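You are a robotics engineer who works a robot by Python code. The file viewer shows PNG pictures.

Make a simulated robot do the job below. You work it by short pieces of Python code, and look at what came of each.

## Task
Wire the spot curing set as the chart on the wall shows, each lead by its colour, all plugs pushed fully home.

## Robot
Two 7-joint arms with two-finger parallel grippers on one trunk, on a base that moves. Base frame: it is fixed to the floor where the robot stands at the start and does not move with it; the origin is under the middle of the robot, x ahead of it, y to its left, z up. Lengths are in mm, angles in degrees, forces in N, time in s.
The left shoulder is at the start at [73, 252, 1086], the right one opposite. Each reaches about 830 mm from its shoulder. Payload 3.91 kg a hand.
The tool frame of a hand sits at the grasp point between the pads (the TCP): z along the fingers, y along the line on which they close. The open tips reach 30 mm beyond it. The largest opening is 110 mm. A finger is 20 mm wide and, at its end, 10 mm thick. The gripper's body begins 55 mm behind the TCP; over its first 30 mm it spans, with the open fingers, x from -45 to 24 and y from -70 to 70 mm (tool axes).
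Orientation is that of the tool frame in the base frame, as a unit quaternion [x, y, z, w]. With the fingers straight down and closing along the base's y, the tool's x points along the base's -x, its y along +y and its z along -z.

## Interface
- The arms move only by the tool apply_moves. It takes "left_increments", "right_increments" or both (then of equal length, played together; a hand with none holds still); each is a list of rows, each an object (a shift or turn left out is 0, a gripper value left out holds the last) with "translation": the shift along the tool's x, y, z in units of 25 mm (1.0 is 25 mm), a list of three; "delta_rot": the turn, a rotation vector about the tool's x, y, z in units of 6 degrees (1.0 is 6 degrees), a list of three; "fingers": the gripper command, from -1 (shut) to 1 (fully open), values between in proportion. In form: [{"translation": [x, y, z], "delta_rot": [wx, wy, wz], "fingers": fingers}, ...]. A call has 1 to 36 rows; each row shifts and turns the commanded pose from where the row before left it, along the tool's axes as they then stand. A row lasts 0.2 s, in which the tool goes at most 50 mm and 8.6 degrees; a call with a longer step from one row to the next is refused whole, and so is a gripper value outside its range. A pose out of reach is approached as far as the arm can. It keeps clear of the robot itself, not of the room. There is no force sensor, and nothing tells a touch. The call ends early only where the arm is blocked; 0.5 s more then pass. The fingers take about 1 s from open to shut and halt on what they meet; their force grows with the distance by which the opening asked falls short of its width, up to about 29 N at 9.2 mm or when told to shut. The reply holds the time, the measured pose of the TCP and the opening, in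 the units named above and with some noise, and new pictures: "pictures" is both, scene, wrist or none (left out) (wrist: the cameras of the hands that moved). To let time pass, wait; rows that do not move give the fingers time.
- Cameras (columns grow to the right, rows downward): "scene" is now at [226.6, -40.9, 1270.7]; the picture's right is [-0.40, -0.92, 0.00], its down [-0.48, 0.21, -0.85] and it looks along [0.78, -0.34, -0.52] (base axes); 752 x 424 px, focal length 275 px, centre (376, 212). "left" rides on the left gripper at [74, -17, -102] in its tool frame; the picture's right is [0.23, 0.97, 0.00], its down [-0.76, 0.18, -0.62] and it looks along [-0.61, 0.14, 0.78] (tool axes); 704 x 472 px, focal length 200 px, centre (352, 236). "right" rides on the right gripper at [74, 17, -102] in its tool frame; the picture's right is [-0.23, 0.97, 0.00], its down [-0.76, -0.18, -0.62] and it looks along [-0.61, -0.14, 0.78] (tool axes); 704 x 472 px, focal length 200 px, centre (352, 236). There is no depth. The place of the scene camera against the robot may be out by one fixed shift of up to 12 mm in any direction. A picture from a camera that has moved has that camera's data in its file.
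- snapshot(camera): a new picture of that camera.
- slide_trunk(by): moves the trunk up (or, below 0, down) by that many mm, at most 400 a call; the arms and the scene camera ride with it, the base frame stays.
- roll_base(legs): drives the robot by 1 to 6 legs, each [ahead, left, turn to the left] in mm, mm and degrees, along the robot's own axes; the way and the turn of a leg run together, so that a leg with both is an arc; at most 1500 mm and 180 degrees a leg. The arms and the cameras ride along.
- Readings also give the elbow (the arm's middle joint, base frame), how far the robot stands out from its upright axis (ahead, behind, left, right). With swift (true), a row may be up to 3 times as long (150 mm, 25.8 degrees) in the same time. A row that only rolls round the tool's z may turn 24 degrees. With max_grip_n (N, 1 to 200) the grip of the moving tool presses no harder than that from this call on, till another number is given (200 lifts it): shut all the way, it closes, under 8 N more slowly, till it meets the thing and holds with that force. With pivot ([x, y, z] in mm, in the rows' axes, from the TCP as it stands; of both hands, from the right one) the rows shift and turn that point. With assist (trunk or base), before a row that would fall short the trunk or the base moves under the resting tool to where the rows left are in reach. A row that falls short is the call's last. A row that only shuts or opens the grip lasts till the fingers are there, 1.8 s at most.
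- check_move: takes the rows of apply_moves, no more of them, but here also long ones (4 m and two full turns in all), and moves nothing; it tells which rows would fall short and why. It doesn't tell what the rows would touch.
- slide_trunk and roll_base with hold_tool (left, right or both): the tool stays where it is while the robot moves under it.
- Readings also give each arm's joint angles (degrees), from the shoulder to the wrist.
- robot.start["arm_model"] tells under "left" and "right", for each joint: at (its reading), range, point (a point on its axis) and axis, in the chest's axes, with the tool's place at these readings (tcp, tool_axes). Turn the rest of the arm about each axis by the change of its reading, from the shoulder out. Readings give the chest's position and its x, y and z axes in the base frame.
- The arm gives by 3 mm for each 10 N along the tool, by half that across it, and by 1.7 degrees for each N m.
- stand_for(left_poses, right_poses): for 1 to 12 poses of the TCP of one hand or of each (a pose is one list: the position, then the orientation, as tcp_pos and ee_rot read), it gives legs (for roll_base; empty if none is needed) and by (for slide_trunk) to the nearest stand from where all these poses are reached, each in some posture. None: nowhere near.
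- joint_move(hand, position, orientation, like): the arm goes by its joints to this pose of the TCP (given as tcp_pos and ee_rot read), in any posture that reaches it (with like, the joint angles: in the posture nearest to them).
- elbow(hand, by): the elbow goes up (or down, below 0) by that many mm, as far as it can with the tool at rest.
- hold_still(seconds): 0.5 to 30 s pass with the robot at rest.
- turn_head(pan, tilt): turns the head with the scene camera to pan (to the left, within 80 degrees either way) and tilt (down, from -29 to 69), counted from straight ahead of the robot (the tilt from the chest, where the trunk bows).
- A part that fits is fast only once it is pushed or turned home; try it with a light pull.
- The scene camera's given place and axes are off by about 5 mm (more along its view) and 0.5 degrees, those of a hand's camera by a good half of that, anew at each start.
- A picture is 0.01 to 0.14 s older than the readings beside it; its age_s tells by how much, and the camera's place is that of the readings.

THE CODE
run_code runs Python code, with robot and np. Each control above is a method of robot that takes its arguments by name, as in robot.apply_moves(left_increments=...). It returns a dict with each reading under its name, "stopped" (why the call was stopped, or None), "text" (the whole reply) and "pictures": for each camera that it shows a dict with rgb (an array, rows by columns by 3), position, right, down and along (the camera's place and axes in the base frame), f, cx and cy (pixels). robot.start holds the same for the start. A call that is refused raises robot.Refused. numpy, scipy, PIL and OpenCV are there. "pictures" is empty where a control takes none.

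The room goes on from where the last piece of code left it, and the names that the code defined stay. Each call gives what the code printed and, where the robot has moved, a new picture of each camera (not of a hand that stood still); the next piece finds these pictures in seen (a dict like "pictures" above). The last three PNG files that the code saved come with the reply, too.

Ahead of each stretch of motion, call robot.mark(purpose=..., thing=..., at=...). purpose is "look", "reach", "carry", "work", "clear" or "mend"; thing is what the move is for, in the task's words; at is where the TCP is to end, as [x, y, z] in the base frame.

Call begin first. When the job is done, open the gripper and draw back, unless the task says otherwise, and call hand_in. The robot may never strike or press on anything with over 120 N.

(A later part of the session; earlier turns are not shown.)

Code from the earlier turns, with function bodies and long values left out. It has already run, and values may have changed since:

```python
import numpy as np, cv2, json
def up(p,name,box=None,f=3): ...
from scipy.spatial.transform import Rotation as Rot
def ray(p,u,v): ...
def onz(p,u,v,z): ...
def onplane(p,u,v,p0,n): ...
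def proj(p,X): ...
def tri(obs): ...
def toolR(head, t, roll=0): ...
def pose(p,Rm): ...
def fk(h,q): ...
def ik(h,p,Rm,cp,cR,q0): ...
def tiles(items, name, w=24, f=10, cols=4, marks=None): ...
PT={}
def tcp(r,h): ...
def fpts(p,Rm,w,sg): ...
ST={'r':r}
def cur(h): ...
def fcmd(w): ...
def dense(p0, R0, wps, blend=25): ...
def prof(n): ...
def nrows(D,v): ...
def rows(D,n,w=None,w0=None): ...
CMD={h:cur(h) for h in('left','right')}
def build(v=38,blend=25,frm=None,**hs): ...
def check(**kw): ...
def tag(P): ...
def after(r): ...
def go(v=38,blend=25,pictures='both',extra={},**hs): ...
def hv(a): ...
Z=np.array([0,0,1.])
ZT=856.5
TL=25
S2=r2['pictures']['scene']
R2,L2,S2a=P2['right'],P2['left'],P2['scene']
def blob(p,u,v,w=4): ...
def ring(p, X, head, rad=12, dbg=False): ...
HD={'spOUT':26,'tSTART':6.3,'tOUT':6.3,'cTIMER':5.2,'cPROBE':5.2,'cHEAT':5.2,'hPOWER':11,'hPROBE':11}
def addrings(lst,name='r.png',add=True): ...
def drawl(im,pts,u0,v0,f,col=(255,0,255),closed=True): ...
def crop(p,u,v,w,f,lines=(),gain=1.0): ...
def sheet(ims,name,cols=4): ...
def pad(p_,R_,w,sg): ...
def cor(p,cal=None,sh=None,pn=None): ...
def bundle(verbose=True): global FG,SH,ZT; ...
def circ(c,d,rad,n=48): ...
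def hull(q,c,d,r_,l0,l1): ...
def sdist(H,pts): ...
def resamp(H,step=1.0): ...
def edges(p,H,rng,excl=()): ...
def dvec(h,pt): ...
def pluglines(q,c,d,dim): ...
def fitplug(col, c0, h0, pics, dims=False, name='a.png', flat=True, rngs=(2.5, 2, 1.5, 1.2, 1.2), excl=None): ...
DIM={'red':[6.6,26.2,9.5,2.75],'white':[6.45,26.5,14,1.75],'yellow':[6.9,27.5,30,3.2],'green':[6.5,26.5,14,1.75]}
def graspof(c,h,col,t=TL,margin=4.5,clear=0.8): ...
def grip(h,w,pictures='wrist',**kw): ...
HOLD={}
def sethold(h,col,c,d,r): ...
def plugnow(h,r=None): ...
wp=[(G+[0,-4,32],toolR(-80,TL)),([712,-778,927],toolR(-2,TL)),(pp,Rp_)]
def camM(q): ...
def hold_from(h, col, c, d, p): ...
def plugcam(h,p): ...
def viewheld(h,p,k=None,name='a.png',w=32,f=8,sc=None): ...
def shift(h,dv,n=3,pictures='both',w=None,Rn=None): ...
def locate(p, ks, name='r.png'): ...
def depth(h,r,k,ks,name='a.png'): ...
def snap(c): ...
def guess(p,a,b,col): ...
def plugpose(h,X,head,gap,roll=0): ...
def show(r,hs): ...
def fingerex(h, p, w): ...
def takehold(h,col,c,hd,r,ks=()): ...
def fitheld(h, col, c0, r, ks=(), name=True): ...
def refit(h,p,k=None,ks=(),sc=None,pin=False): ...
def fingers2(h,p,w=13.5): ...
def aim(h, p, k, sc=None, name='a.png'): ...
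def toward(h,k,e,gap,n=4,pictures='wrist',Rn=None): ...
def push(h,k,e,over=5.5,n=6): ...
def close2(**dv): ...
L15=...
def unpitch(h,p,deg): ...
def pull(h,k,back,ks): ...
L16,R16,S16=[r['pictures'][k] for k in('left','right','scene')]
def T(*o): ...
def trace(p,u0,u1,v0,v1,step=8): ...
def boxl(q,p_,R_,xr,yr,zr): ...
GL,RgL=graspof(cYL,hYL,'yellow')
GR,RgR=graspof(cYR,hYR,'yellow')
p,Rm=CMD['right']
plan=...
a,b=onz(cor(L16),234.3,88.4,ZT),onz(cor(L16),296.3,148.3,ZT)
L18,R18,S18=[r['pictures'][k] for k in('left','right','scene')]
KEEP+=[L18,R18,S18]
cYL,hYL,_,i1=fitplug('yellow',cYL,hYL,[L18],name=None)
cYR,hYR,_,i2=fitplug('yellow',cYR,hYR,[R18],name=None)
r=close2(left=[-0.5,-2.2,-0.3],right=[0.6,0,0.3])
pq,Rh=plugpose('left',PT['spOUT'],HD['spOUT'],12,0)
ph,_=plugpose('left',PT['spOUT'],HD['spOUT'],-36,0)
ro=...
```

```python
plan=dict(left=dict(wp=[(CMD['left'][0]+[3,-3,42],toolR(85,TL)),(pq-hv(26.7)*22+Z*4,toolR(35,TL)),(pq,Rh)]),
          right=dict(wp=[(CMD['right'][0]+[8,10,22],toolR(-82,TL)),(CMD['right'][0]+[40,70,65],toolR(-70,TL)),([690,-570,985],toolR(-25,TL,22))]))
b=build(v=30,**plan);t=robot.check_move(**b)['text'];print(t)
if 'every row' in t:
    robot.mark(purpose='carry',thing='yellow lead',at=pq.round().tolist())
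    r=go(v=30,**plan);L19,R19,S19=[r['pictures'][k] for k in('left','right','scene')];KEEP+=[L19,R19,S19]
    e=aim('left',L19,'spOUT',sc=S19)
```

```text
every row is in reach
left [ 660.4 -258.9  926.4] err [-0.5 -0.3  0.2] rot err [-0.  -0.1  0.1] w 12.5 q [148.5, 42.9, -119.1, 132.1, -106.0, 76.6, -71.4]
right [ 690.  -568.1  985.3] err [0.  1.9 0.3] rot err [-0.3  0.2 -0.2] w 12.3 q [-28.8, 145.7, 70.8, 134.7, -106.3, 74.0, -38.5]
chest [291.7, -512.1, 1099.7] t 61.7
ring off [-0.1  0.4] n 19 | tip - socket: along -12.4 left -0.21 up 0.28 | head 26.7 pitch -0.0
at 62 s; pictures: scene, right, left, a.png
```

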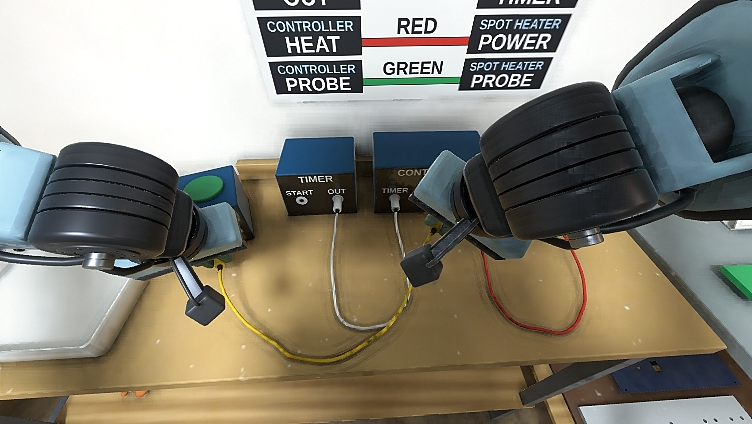

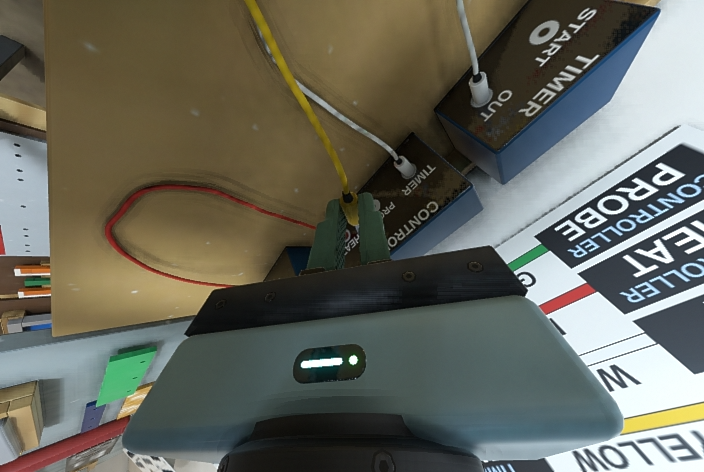

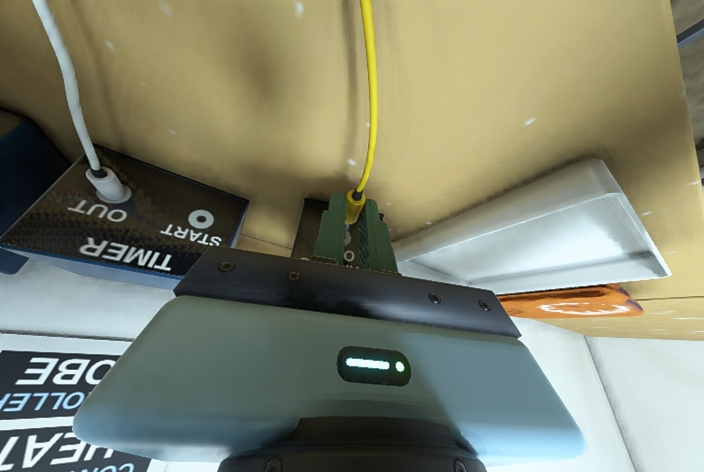

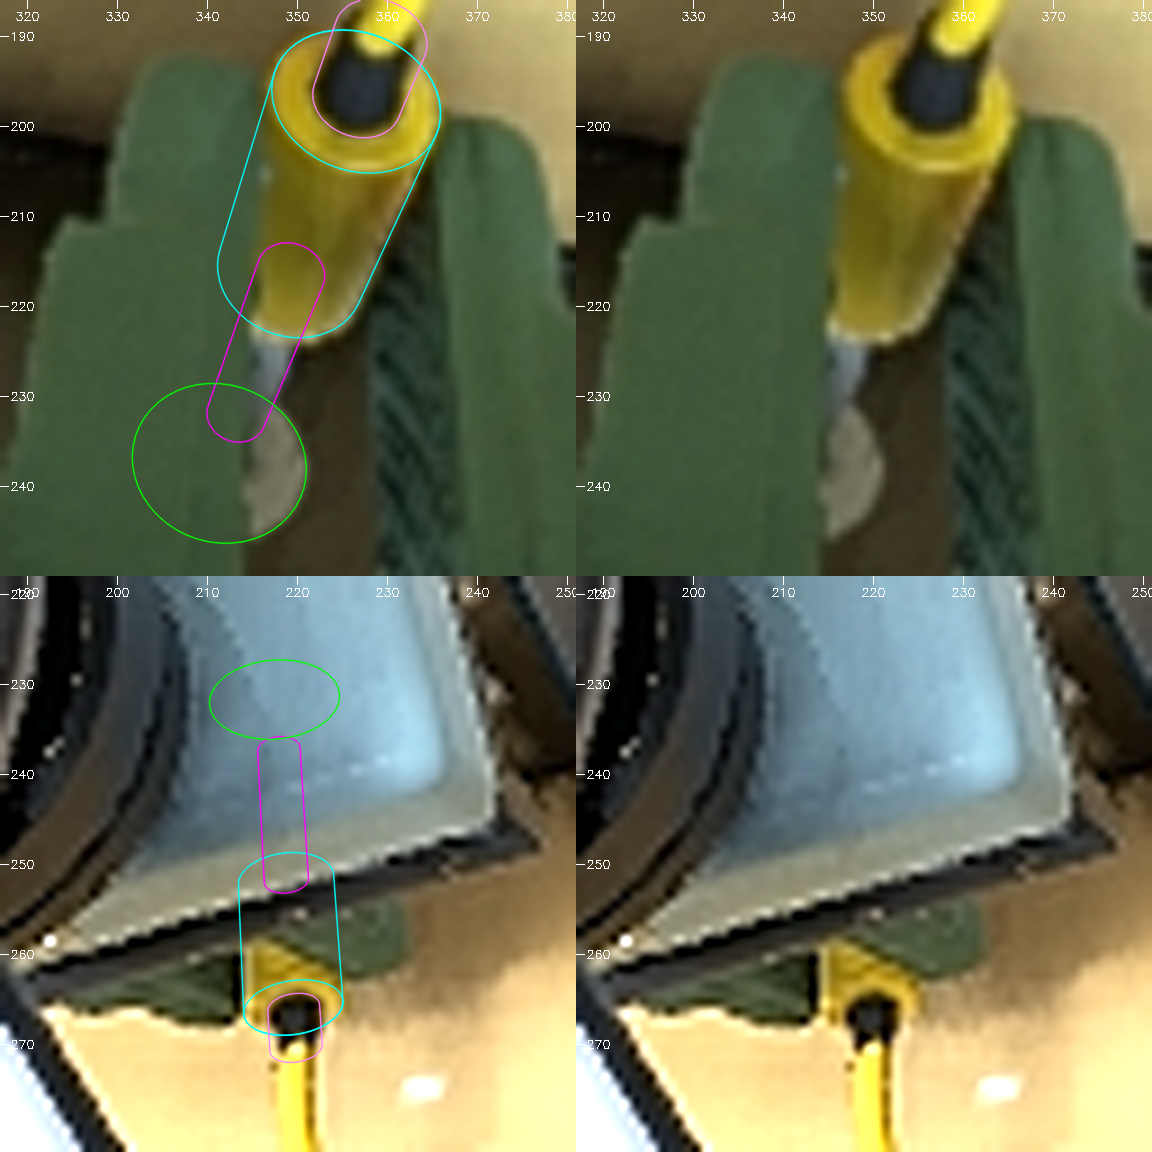

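```python
unpitch('left',L19,-0.6);e=aim('left',L19,'spOUT')
robot.mark(purpose='work',thing='yellow lead',at=(CMD['left'][0]+hv(26.7)*42).round().tolist())
r=toward('left','spOUT',e,2.5,3);p=r['pictures']['left'];locate(p,['tSTART'],None);e=aim('left',p,'spOUT')
```

```text
ring off [-0.1  0.4] n 19 | tip - socket: along -12.4 left -0.21 up 0.77 | head 26.7 pitch 0.6
left [ 666.9 -254.7  925.5] err [-2.7 -0.8  0.1] rot err [-0.   0.   0.1] w 12.5 q [148.2, 43.3, -119.2, 130.6, -106.1, 76.1, -73.1]
chest [291.7, -512.2, 1099.7] t 62.4
left pose fix [-0.02, 0.27, 0.01, -0.02, -0.0, -0.01] res [-0.0, 0.0]
ring off [0.7 0.2] n 21 | tip - socket: along -4.4 left 0.21 up 0.66 | head 26.8 pitch 0.6
at 62 s; pictures: scene, left, a.png
```

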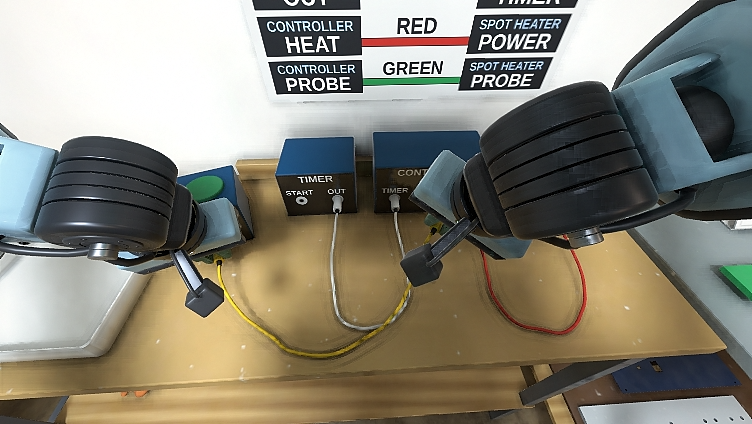

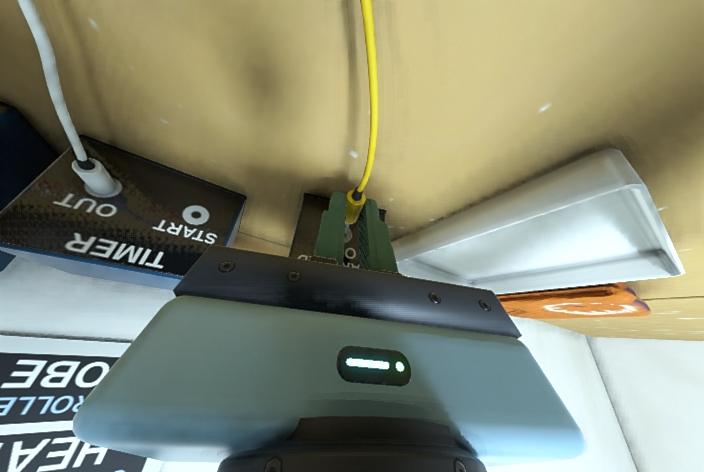

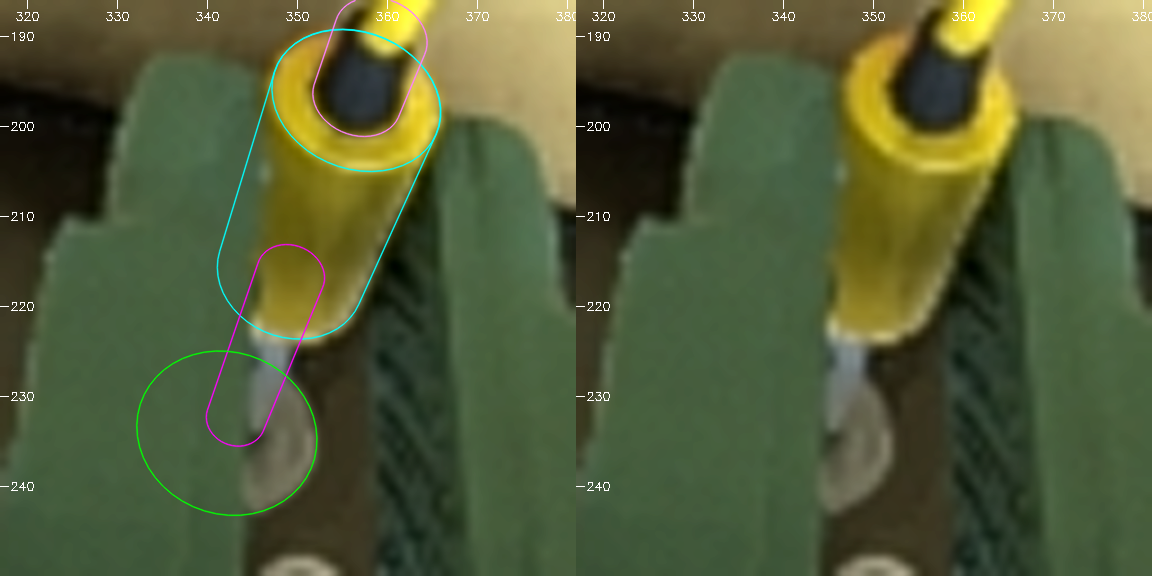

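```python
r=push('left','spOUT',e,over=-23,n=4);p=r['pictures']['left'];locate(p,['tSTART'],None);e=aim('left',p,'spOUT')
```

```text
left [ 678.8 -249.5  924. ] err [-1.1 -0.5 -0.7] rot err [ 0.  -0.2 -0.1] w 12.5 q [147.7, 43.6, -119.3, 128.7, -106.3, 75.4, -75.2]
chest [291.5, -512.5, 1099.7] t 63.6
left pose fix [-0.17, 0.64, -0.08, -0.03, -0.01, -0.02] res [-0.0, 0.1]
ring off [-0.7  0.3] n 22 | tip - socket: along 8.7 left 0.05 up -0.57 | head 26.5 pitch 0.8
at 64 s; pictures: scene, left, a.png
```

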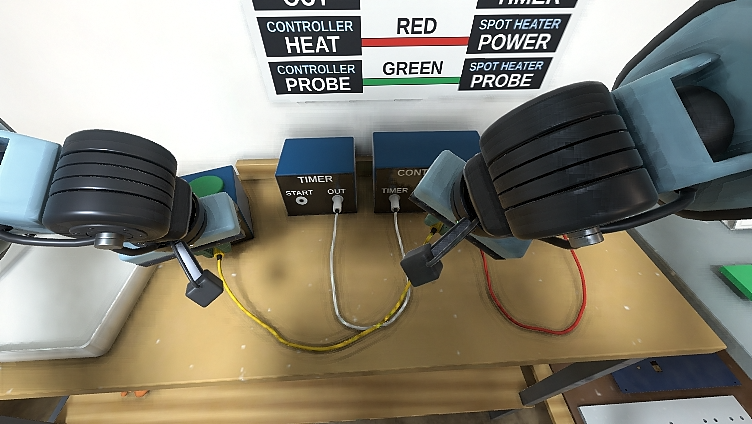

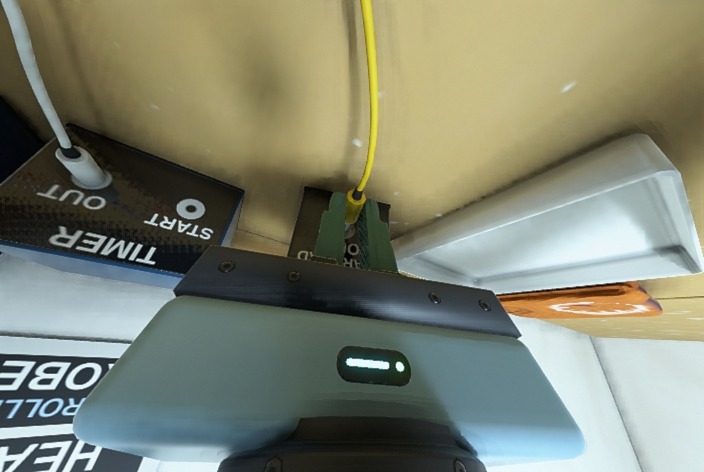

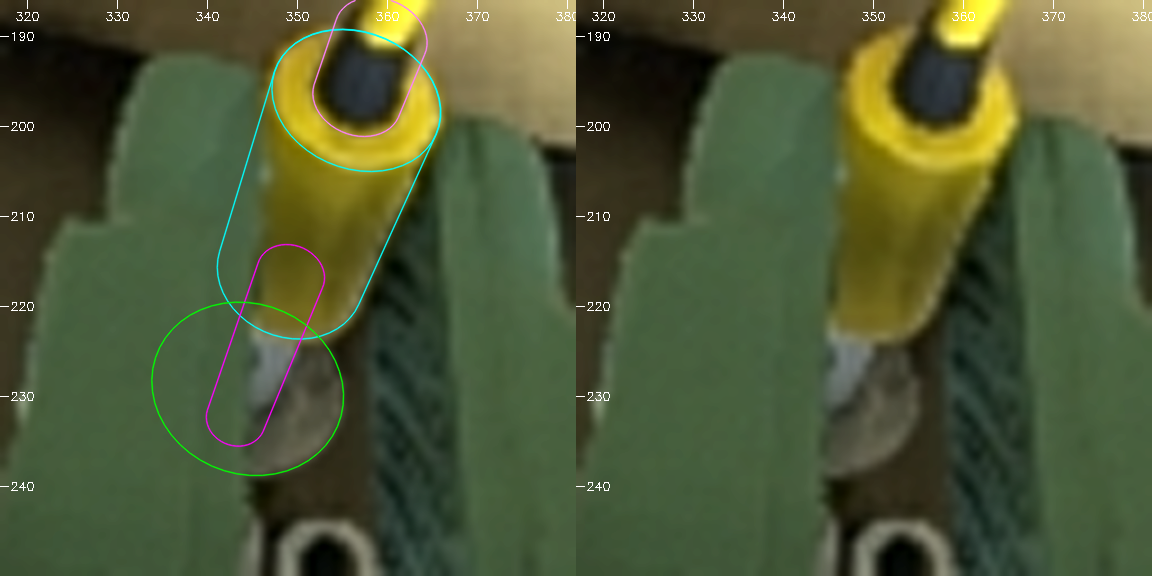

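```python
r=shift('left',hv(26.7)*(30-8.7+5.5)+Z*0.4,8,'both');p=r['pictures']['left'];locate(p,['tSTART'],None);e=aim('left',p,'spOUT')
```

```text
left [ 697.4 -239.7  925.6] err [-6.4 -2.7  0.5] rot err [-0.3  0.6 -0.1] w 12.5 q [146.8, 43.8, -119.0, 123.9, -104.8, 74.3, -80.2]
chest [290.8, -512.9, 1098.7] t 65.4
left pose fix [-0.54, 0.13, -0.36, -0.0, -0.04, -0.01] res [-0.0, 0.0]
ring off [-0.6  0.7] n 5 | tip - socket: along 28.9 left 0.25 up -0.60 | head 26.5 pitch -0.1
at 65 s; pictures: scene, left, a.png
```

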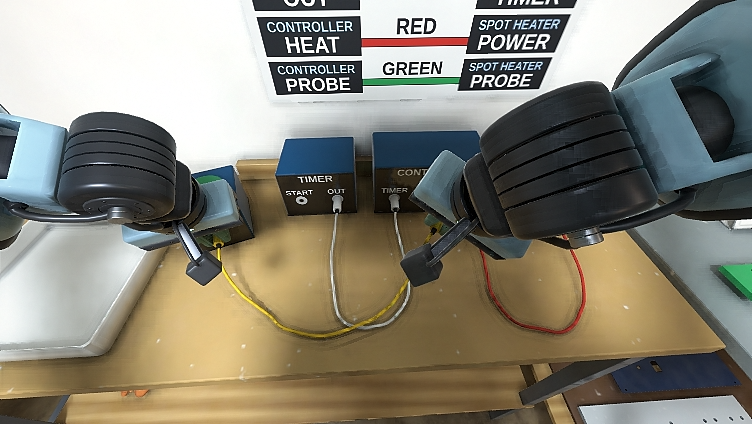

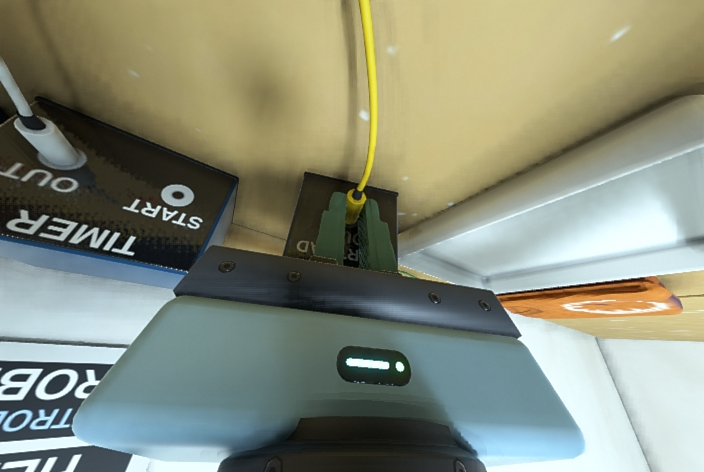

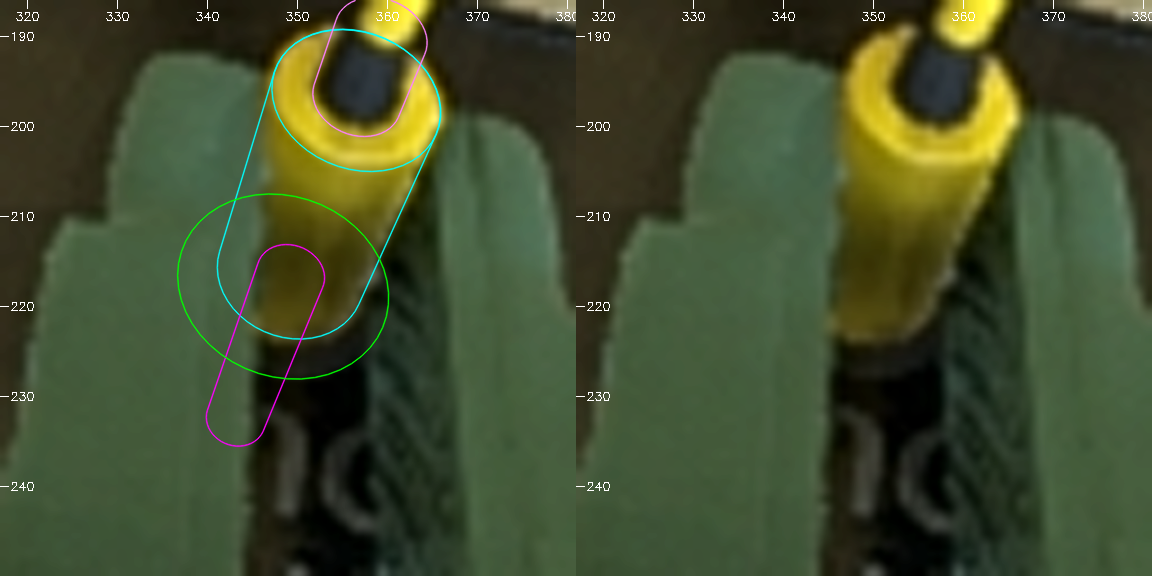

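```python
r=pull('left','spOUT',7.4,['tSTART'])
```

```text
left [ 696.7 -239.4  925.4] err [-0.6  0.8  0.3] rot err [ 0.1 -0.  -0.1] w 12.5 q [146.8, 43.8, -119.0, 124.6, -105.8, 74.6, -79.1]
chest [292.1, -511.5, 1099.0] t 66.2
left pose fix [-0.77, 0.2, -0.43, -0.01, -0.05, -0.01] res [-0.1, 0.0]
ring off [-0.   0.5] n 6 | tip - socket: along 28.6 left 0.13 up 0.04 | head 26.6 pitch 0.6
at 66 s; pictures: scene, a.png
```

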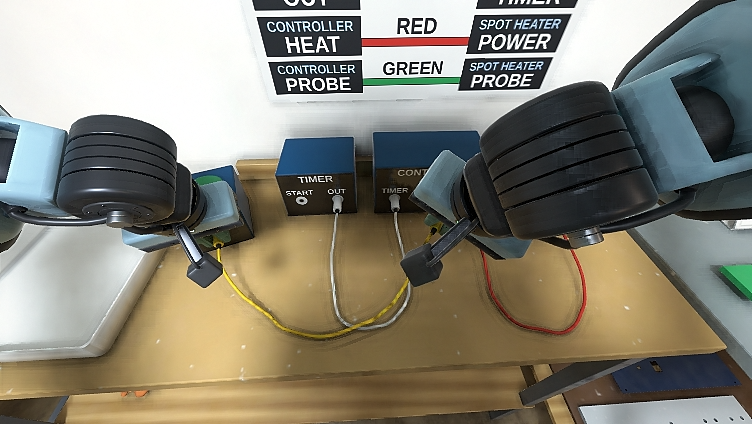

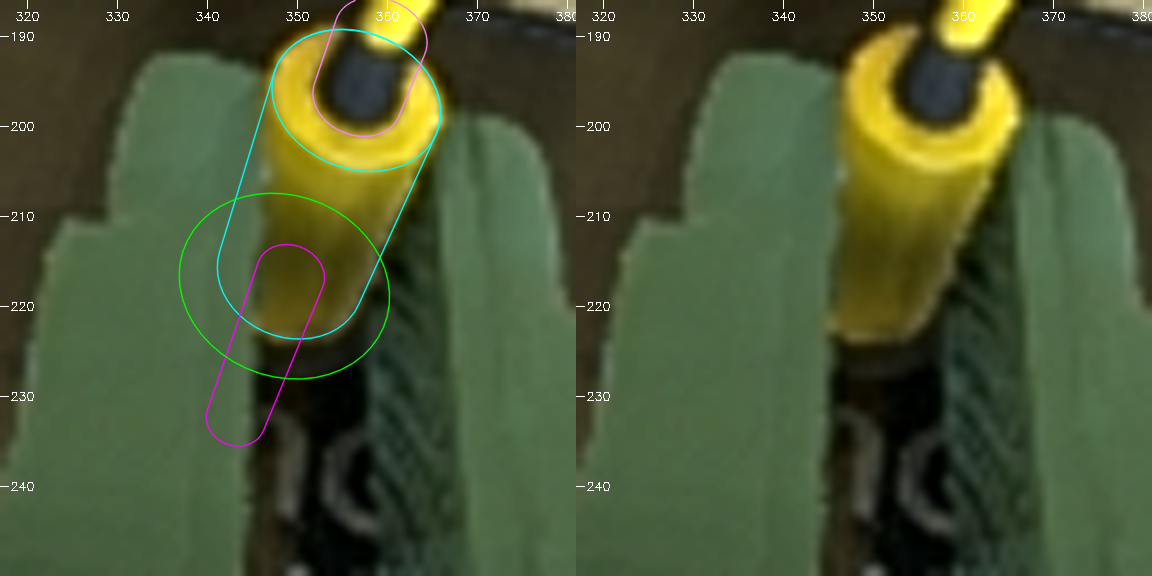

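```python
p,Rm=CMD['left']
robot.mark(purpose='clear',thing='yellow lead',at=[665,-225,1040])
grip('left',32,'none')
r=go(v=32,pictures='none',left=dict(wp=[(p-Rm[:,2]*55,Rm),([665,-225,1040],toolR(-5,TL))]))
def roll(legs,**kw):
    x0=np.array(ST['r']['robot x, y, heading']);r=robot.roll_base(legs=legs,**kw);after(r);x1=np.array(r['robot x, y, heading'])
    Rz=Rot.from_euler('z',x1[2]-x0[2],degrees=True).as_matrix()
    for h in CMD:
        CMD[h]=(Rz@(CMD[h][0]-[x0[0],x0[1],0])+[x1[0],x1[1],0],Rz@CMD[h][1])
    print(x1);show(r,['left','right']);return r
robot.mark(purpose='carry',thing='yellow lead',at=[660,-357,985])
r=roll([[0,215,0]])
```

```text
left [ 696.3 -239.8  923.5] err [-1.   0.5 -1.6] rot err [ 0.2 -0.1 -0.1] w 32.3 q [146.7, 43.8, -119.1, 124.7, -106.1, 74.6, -79.0]
chest [292.2, -511.4, 1099.0] t 66.8
left [ 663.5 -223.7 1040.4] err [-1.5  1.3  0.4] rot err [-0.   0.2 -0.2] w 32.3 q [150.4, 59.8, -99.1, 127.8, -88.6, 79.7, -124.4]
chest [292.1, -512.6, 1095.7] t 69.0
[ 209.2 -311.5    7.8]
left [ 635.3  -18.4 1039. ] err [-2.2 -1.4 -1. ] rot err [0.  0.1 0. ] w 32.3 q [150.4, 59.8, -99.1, 127.8, -88.6, 79.7, -124.3]
right [ 660.8 -361.8  984.2] err [ 0.1  0.4 -0.8] rot err [-0.1  0.2 -0.1] w 12.3 q [-28.4, 145.6, 71.1, 134.7, -105.8, 74.2, -38.7]
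chest [262.7, -306.1, 1097.1] t 71.6
at 72 s; pictures: scene, right, left
```

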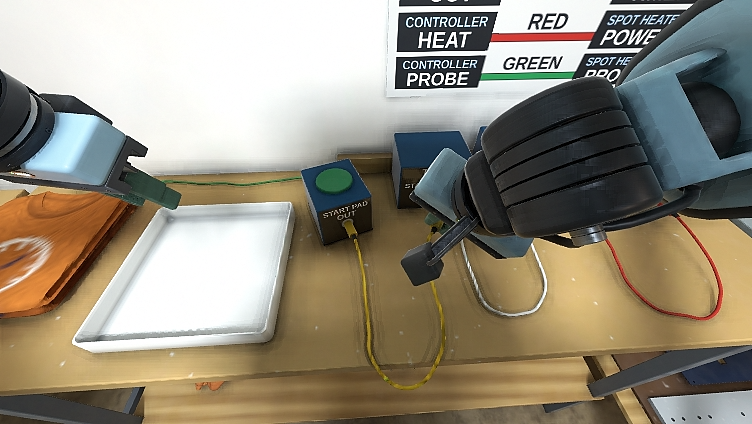

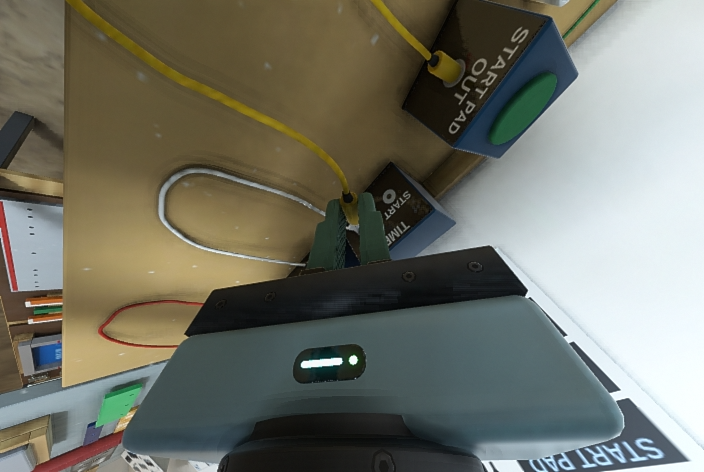

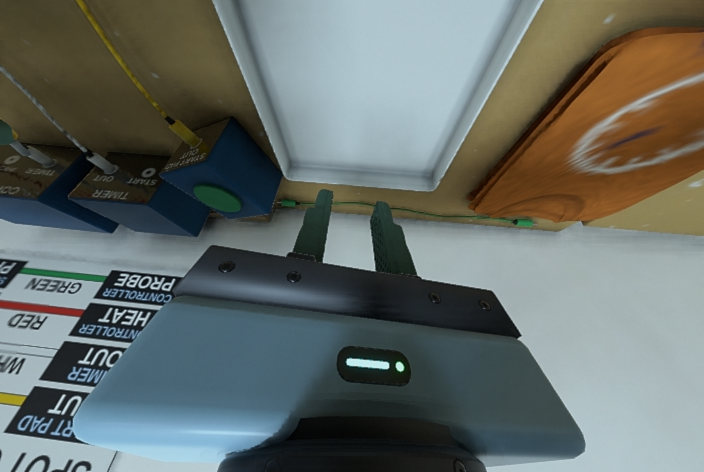

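```python
L20,R20,S20=[r['pictures'][k] for k in('left','right','scene')];KEEP+=[L20,R20,S20]
COL={'spOUT':'yellow','tSTART':'yellow','tOUT':'white','cTIMER':'white','cHEAT':'red','hPOWER':'red','cPROBE':'green','hPROBE':'green'}
def seated(lst,name='b.png'):
    ims=[]
    for k,p in lst:
        q=cor(p);n=hv(HD[k]);dim=DIM[COL[k]];c=PT[k]-n*dim[1];Ls=[(hull(q,c,n,dim[0],0,dim[1]),(0,255,255)),(proj(q,circ(PT[k],n,10)),(0,255,0))]
        A=np.vstack([l[0] for l in Ls]);m=(A.min(0)+A.max(0))/2;w=[k for k in(16,24,32,48,64,96,192) if k>(A.max(0)-A.min(0)).max()/2+4][0]
        ims+=[crop(p,m[0],m[1],w,192//w,Ls,1.4),crop(p,m[0],m[1],w,192//w,(),1.4)]
    sheet(ims,name)
seated([('spOUT',R20),('spOUT',S20)])
ro=20;pq,Rh=plugpose('right',PT['tSTART'],HD['tSTART'],10,ro);ph,_=plugpose('right',PT['tSTART'],HD['tSTART'],-36,ro);print(pq)
wp=[(pq-hv(6.5)*25+Z*10,toolR(3,TL,ro)),(pq,Rh)]
t=robot.check_move(**build(v=28,right=dict(wp=wp+[(ph,Rh)])))['text'];print(t)
if 'every row' in t:
    robot.mark(purpose='carry',thing='yellow lead',at=pq.round().tolist())
    r=go(v=28,right=dict(wp=wp));R21,S21=r['pictures']['right'],r['pictures']['scene'];KEEP+=[R21,S21]
    e=aim('right',R21,'tSTART',sc=S21)
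```

```text
Traceback (most recent call last):
  File "code62", line 2, in <module>
    L20,R20,S20=[r['pictures'][k] for k in('left','right','scene')];KEEP+=[L20,R20,S20]
                 ~~~~~~~~~~~~~^^^
KeyError: 'left'
at 72 s; pictures: none, as the robot has not moved
```

```python
L20,R20,S20=snap('left'),snap('right'),snap('scene')
COL={'spOUT':'yellow','tSTART':'yellow','tOUT':'white','cTIMER':'white','cHEAT':'red','hPOWER':'red','cPROBE':'green','hPROBE':'green'}
def seated(lst,name='b.png'):
    ims=[]
    for k,p in lst:
        q=cor(p);n=hv(HD[k]);dim=DIM[COL[k]];c=PT[k]-n*dim[1];Ls=[(hull(q,c,n,dim[0],0,dim[1]),(0,255,255)),(proj(q,circ(PT[k],n,10)),(0,255,0))]
        A=np.vstack([l[0] for l in Ls]);m=(A.min(0)+A.max(0))/2;w=[k for k in(16,24,32,48,64,96,192) if k>(A.max(0)-A.min(0)).max()/2+4][0]
        ims+=[crop(p,m[0],m[1],w,192//w,Ls,1.4),crop(p,m[0],m[1],w,192//w,(),1.4)]
    sheet(ims,name)
seated([('spOUT',R20),('spOUT',S20)])
ro=20;pq,Rh=plugpose('right',PT['tSTART'],HD['tSTART'],10,ro);ph,_=plugpose('right',PT['tSTART'],HD['tSTART'],-36,ro);print(pq)
wp=[(pq-hv(6.5)*25+Z*10,toolR(3,TL,ro)),(pq,Rh)]
t=robot.check_move(**build(v=28,right=dict(wp=wp+[(ph,Rh)])))['text'];print(t)
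if 'every row' in t:
    robot.mark(purpose='carry',thing='yellow lead',at=pq.round().tolist())
    r=go(v=28,right=dict(wp=wp));R21,S21=r['pictures']['right'],r['pictures']['scene'];KEEP+=[R21,S21]
    e=aim('right',R21,'tSTART',sc=S21)
```

```text
[ 731.2 -361.1  925.1]
every row is in reach
right [ 729.9 -360.4  924.1] err [-1.4  0.7 -1. ] rot err [ 0.1  0.2 -0.1] w 12.3 q [-36.7, 138.7, 63.5, 121.7, -106.9, 49.8, -86.2]
chest [263.7, -305.5, 1097.1] t 73.7
ring off [0.7 0.1] n 16 | tip - socket: along -11.3 left 0.15 up -1.24 | head 6.4 pitch -0.1
at 74 s; pictures: scene, right, b.png, a.png
```

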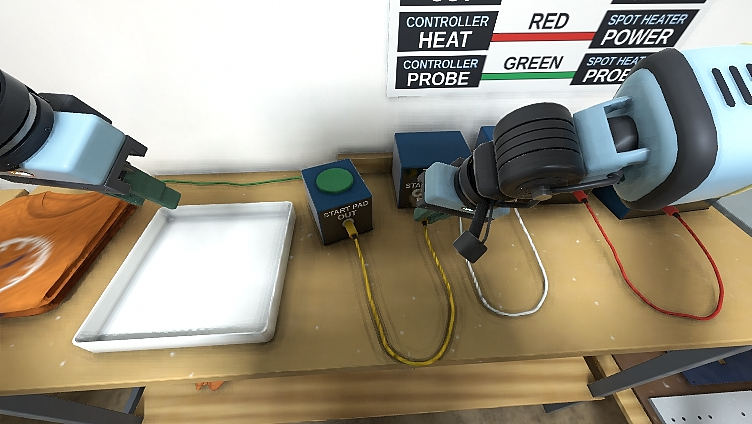

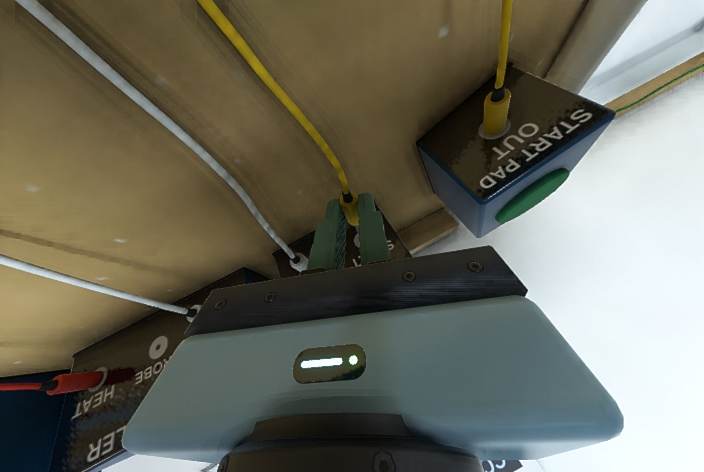

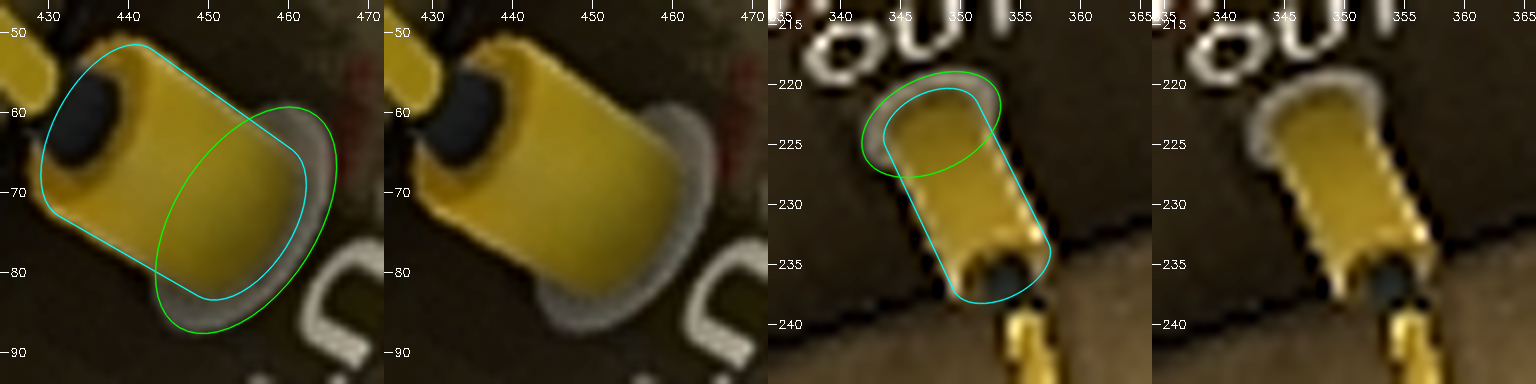

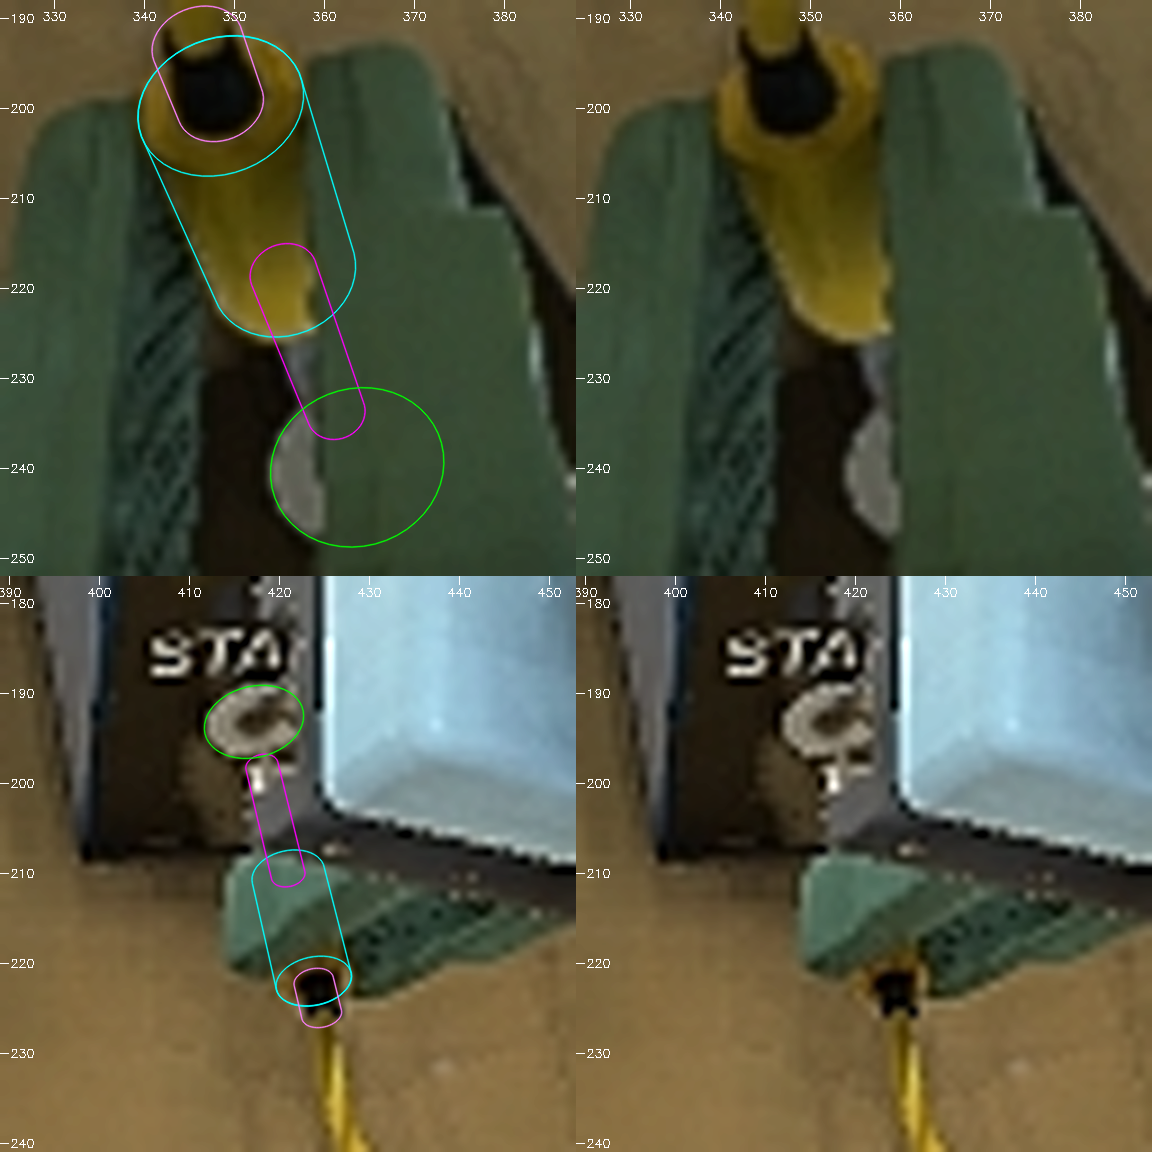

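```python
unpitch('right',R21,-0.5);e=aim('right',R21,'tSTART')
robot.mark(purpose='work',thing='yellow lead',at=(CMD['right'][0]+hv(6.5)*41).round().tolist())
r=toward('right','tSTART',e,2.5,3,'both');p=r['pictures']['right'];locate(p,['cPROBE'],None);e=aim('right',p,'tSTART',sc=r['pictures']['scene'])
```

```text
ring off [0.7 0.1] n 16 | tip - socket: along -11.3 left 0.01 up -0.86 | head 6.2 pitch 0.4
right [ 739.8 -359.5  925.3] err [-0.2  0.6 -0.6] rot err [ 0.   0.2 -0.2] w 12.3 q [-36.7, 139.1, 63.4, 119.9, -105.7, 49.3, -87.8]
chest [263.7, -305.5, 1097.1] t 74.6
right pose fix [-1.03, -0.08, -0.75, -0.01, -0.1, 0.02] res [-0.1, -0.0]
ring off [ 0.1 -0.4] n 18 | tip - socket: along -2.5 left -0.45 up 0.29 | head 6.2 pitch 0.2
at 75 s; pictures: scene, right, a.png
```

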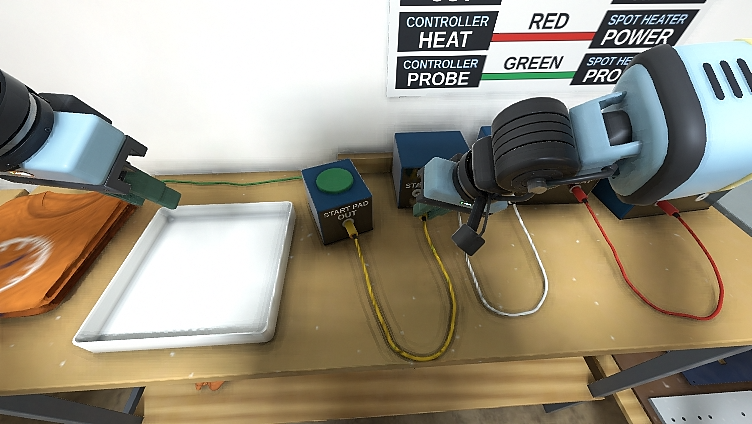

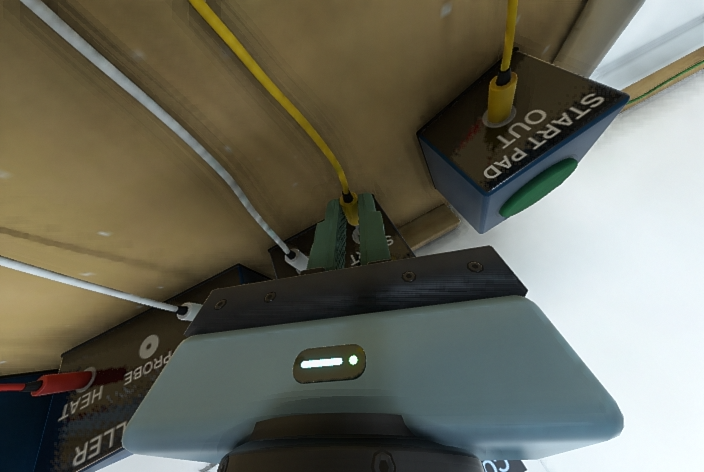

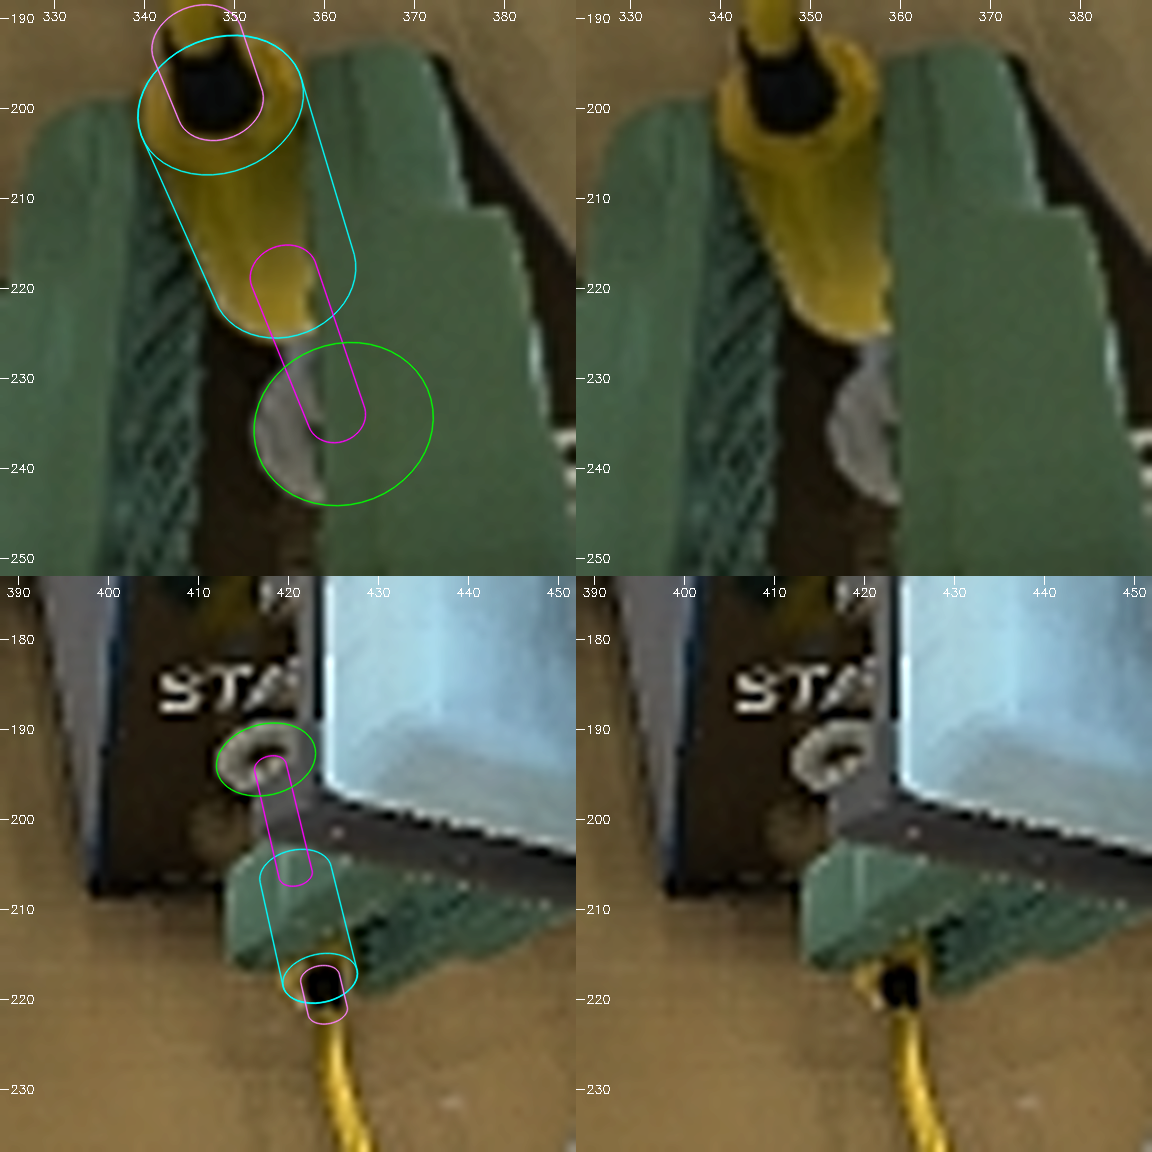

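```python
r=push('right','tSTART',e,over=-22,n=3);p=r['pictures']['right'];locate(p,['cPROBE'],None);e=aim('right',p,'tSTART')
d=e@hv(HD['tSTART'])
if d>5.5:
    r=shift('right',hv(HD['tSTART'])*(30-d+5.5),8,'both');p=r['pictures']['right'];locate(p,['cPROBE'],None);e=aim('right',p,'tSTART')
```

```text
right [ 749.8 -359.3  925.3] err [-0.6 -0.9 -0.3] rot err [ 0.   0.2 -0.2] w 12.3 q [-37.0, 139.9, 63.3, 117.6, -104.5, 48.5, -89.7]
chest [263.8, -305.5, 1097.1] t 75.7
right pose fix [-0.44, -0.55, -0.16, 0.02, -0.03, 0.04] res [-0.0, -0.1]
ring off [-0.1 -0.5] n 19 | tip - socket: along 7.9 left -0.16 up 0.15 | head 6.3 pitch 0.2
right [ 772.8 -355.   926.4] err [-5.   0.3  0.8] rot err [-0.1  0.8  0.1] w 12.3 q [-38.4, 141.4, 64.0, 111.8, -100.3, 47.8, -95.5]
chest [262.6, -303.9, 1097.5] t 77.6
right pose fix [-1.42, -0.7, -0.52, 0.01, -0.07, 0.05] res [-0.1, -0.1]
ring off [0.3 0.3] n 7 | tip - socket: along 30.4 left 0.01 up -0.67 | head 6.4 pitch -0.4
at 78 s; pictures: scene, right, a.png
```

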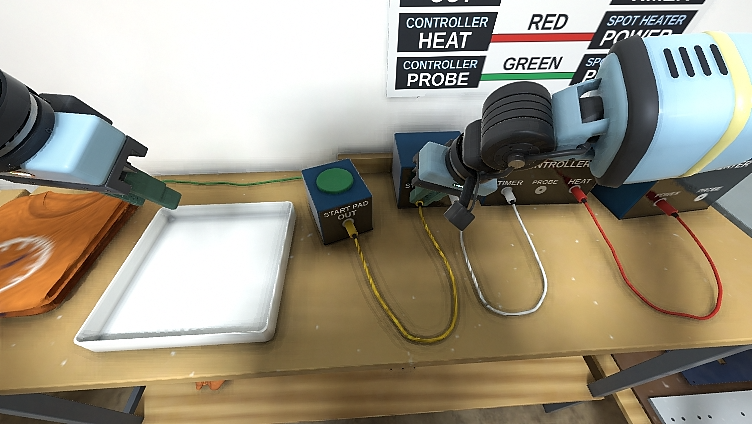

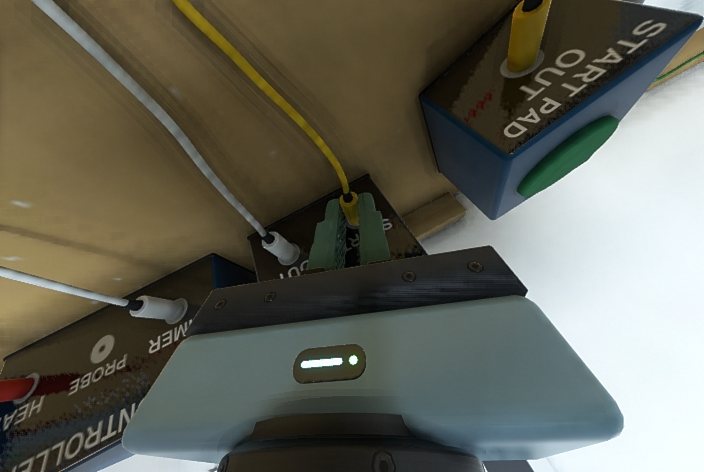

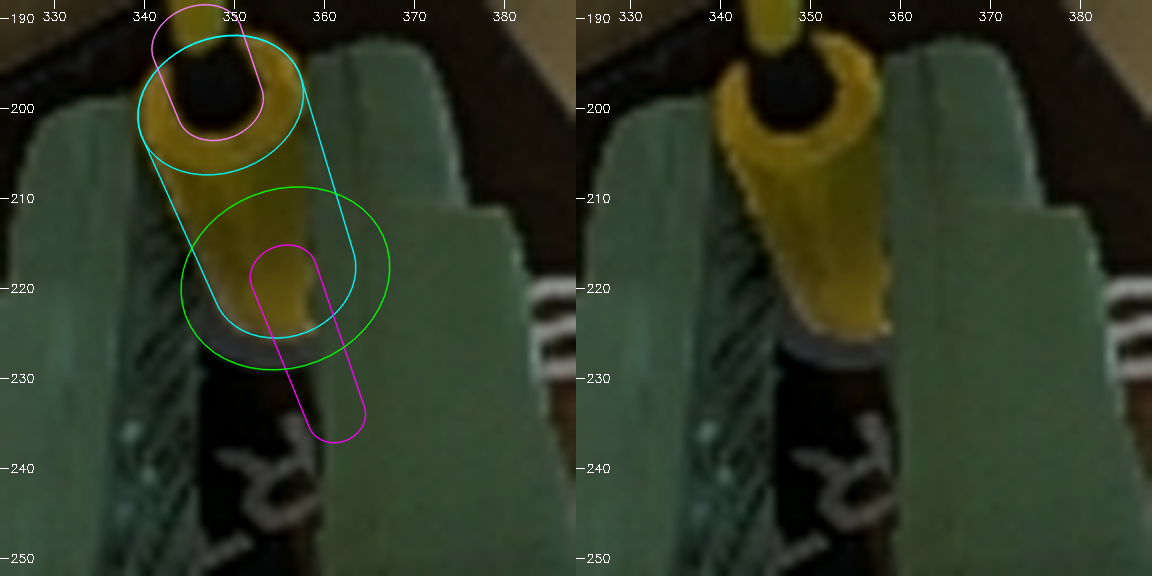

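```python
r=pull('right','tSTART',6.6,['cPROBE'])
up(S20,'b.png',(130,150,330,230),8)
up(L20,'c.png',(260,170,600,250),5)
```

```text
right [ 771.  -356.8  925.3] err [-0.2 -0.7 -0.4] rot err [-0.   0.1 -0.1] w 12.3 q [-38.1, 141.2, 63.8, 112.7, -101.9, 47.7, -94.0]
chest [264.3, -304.3, 1096.9] t 78.4
right pose fix [0.06, -0.16, 0.17, 0.01, 0.02, 0.01] res [0.0, -0.0]
ring off [ 0.4 -0.1] n 7 | tip - socket: along 29.8 left -0.09 up 0.02 | head 6.3 pitch 0.3
at 78 s; pictures: scene, a.png, b.png, c.png
```

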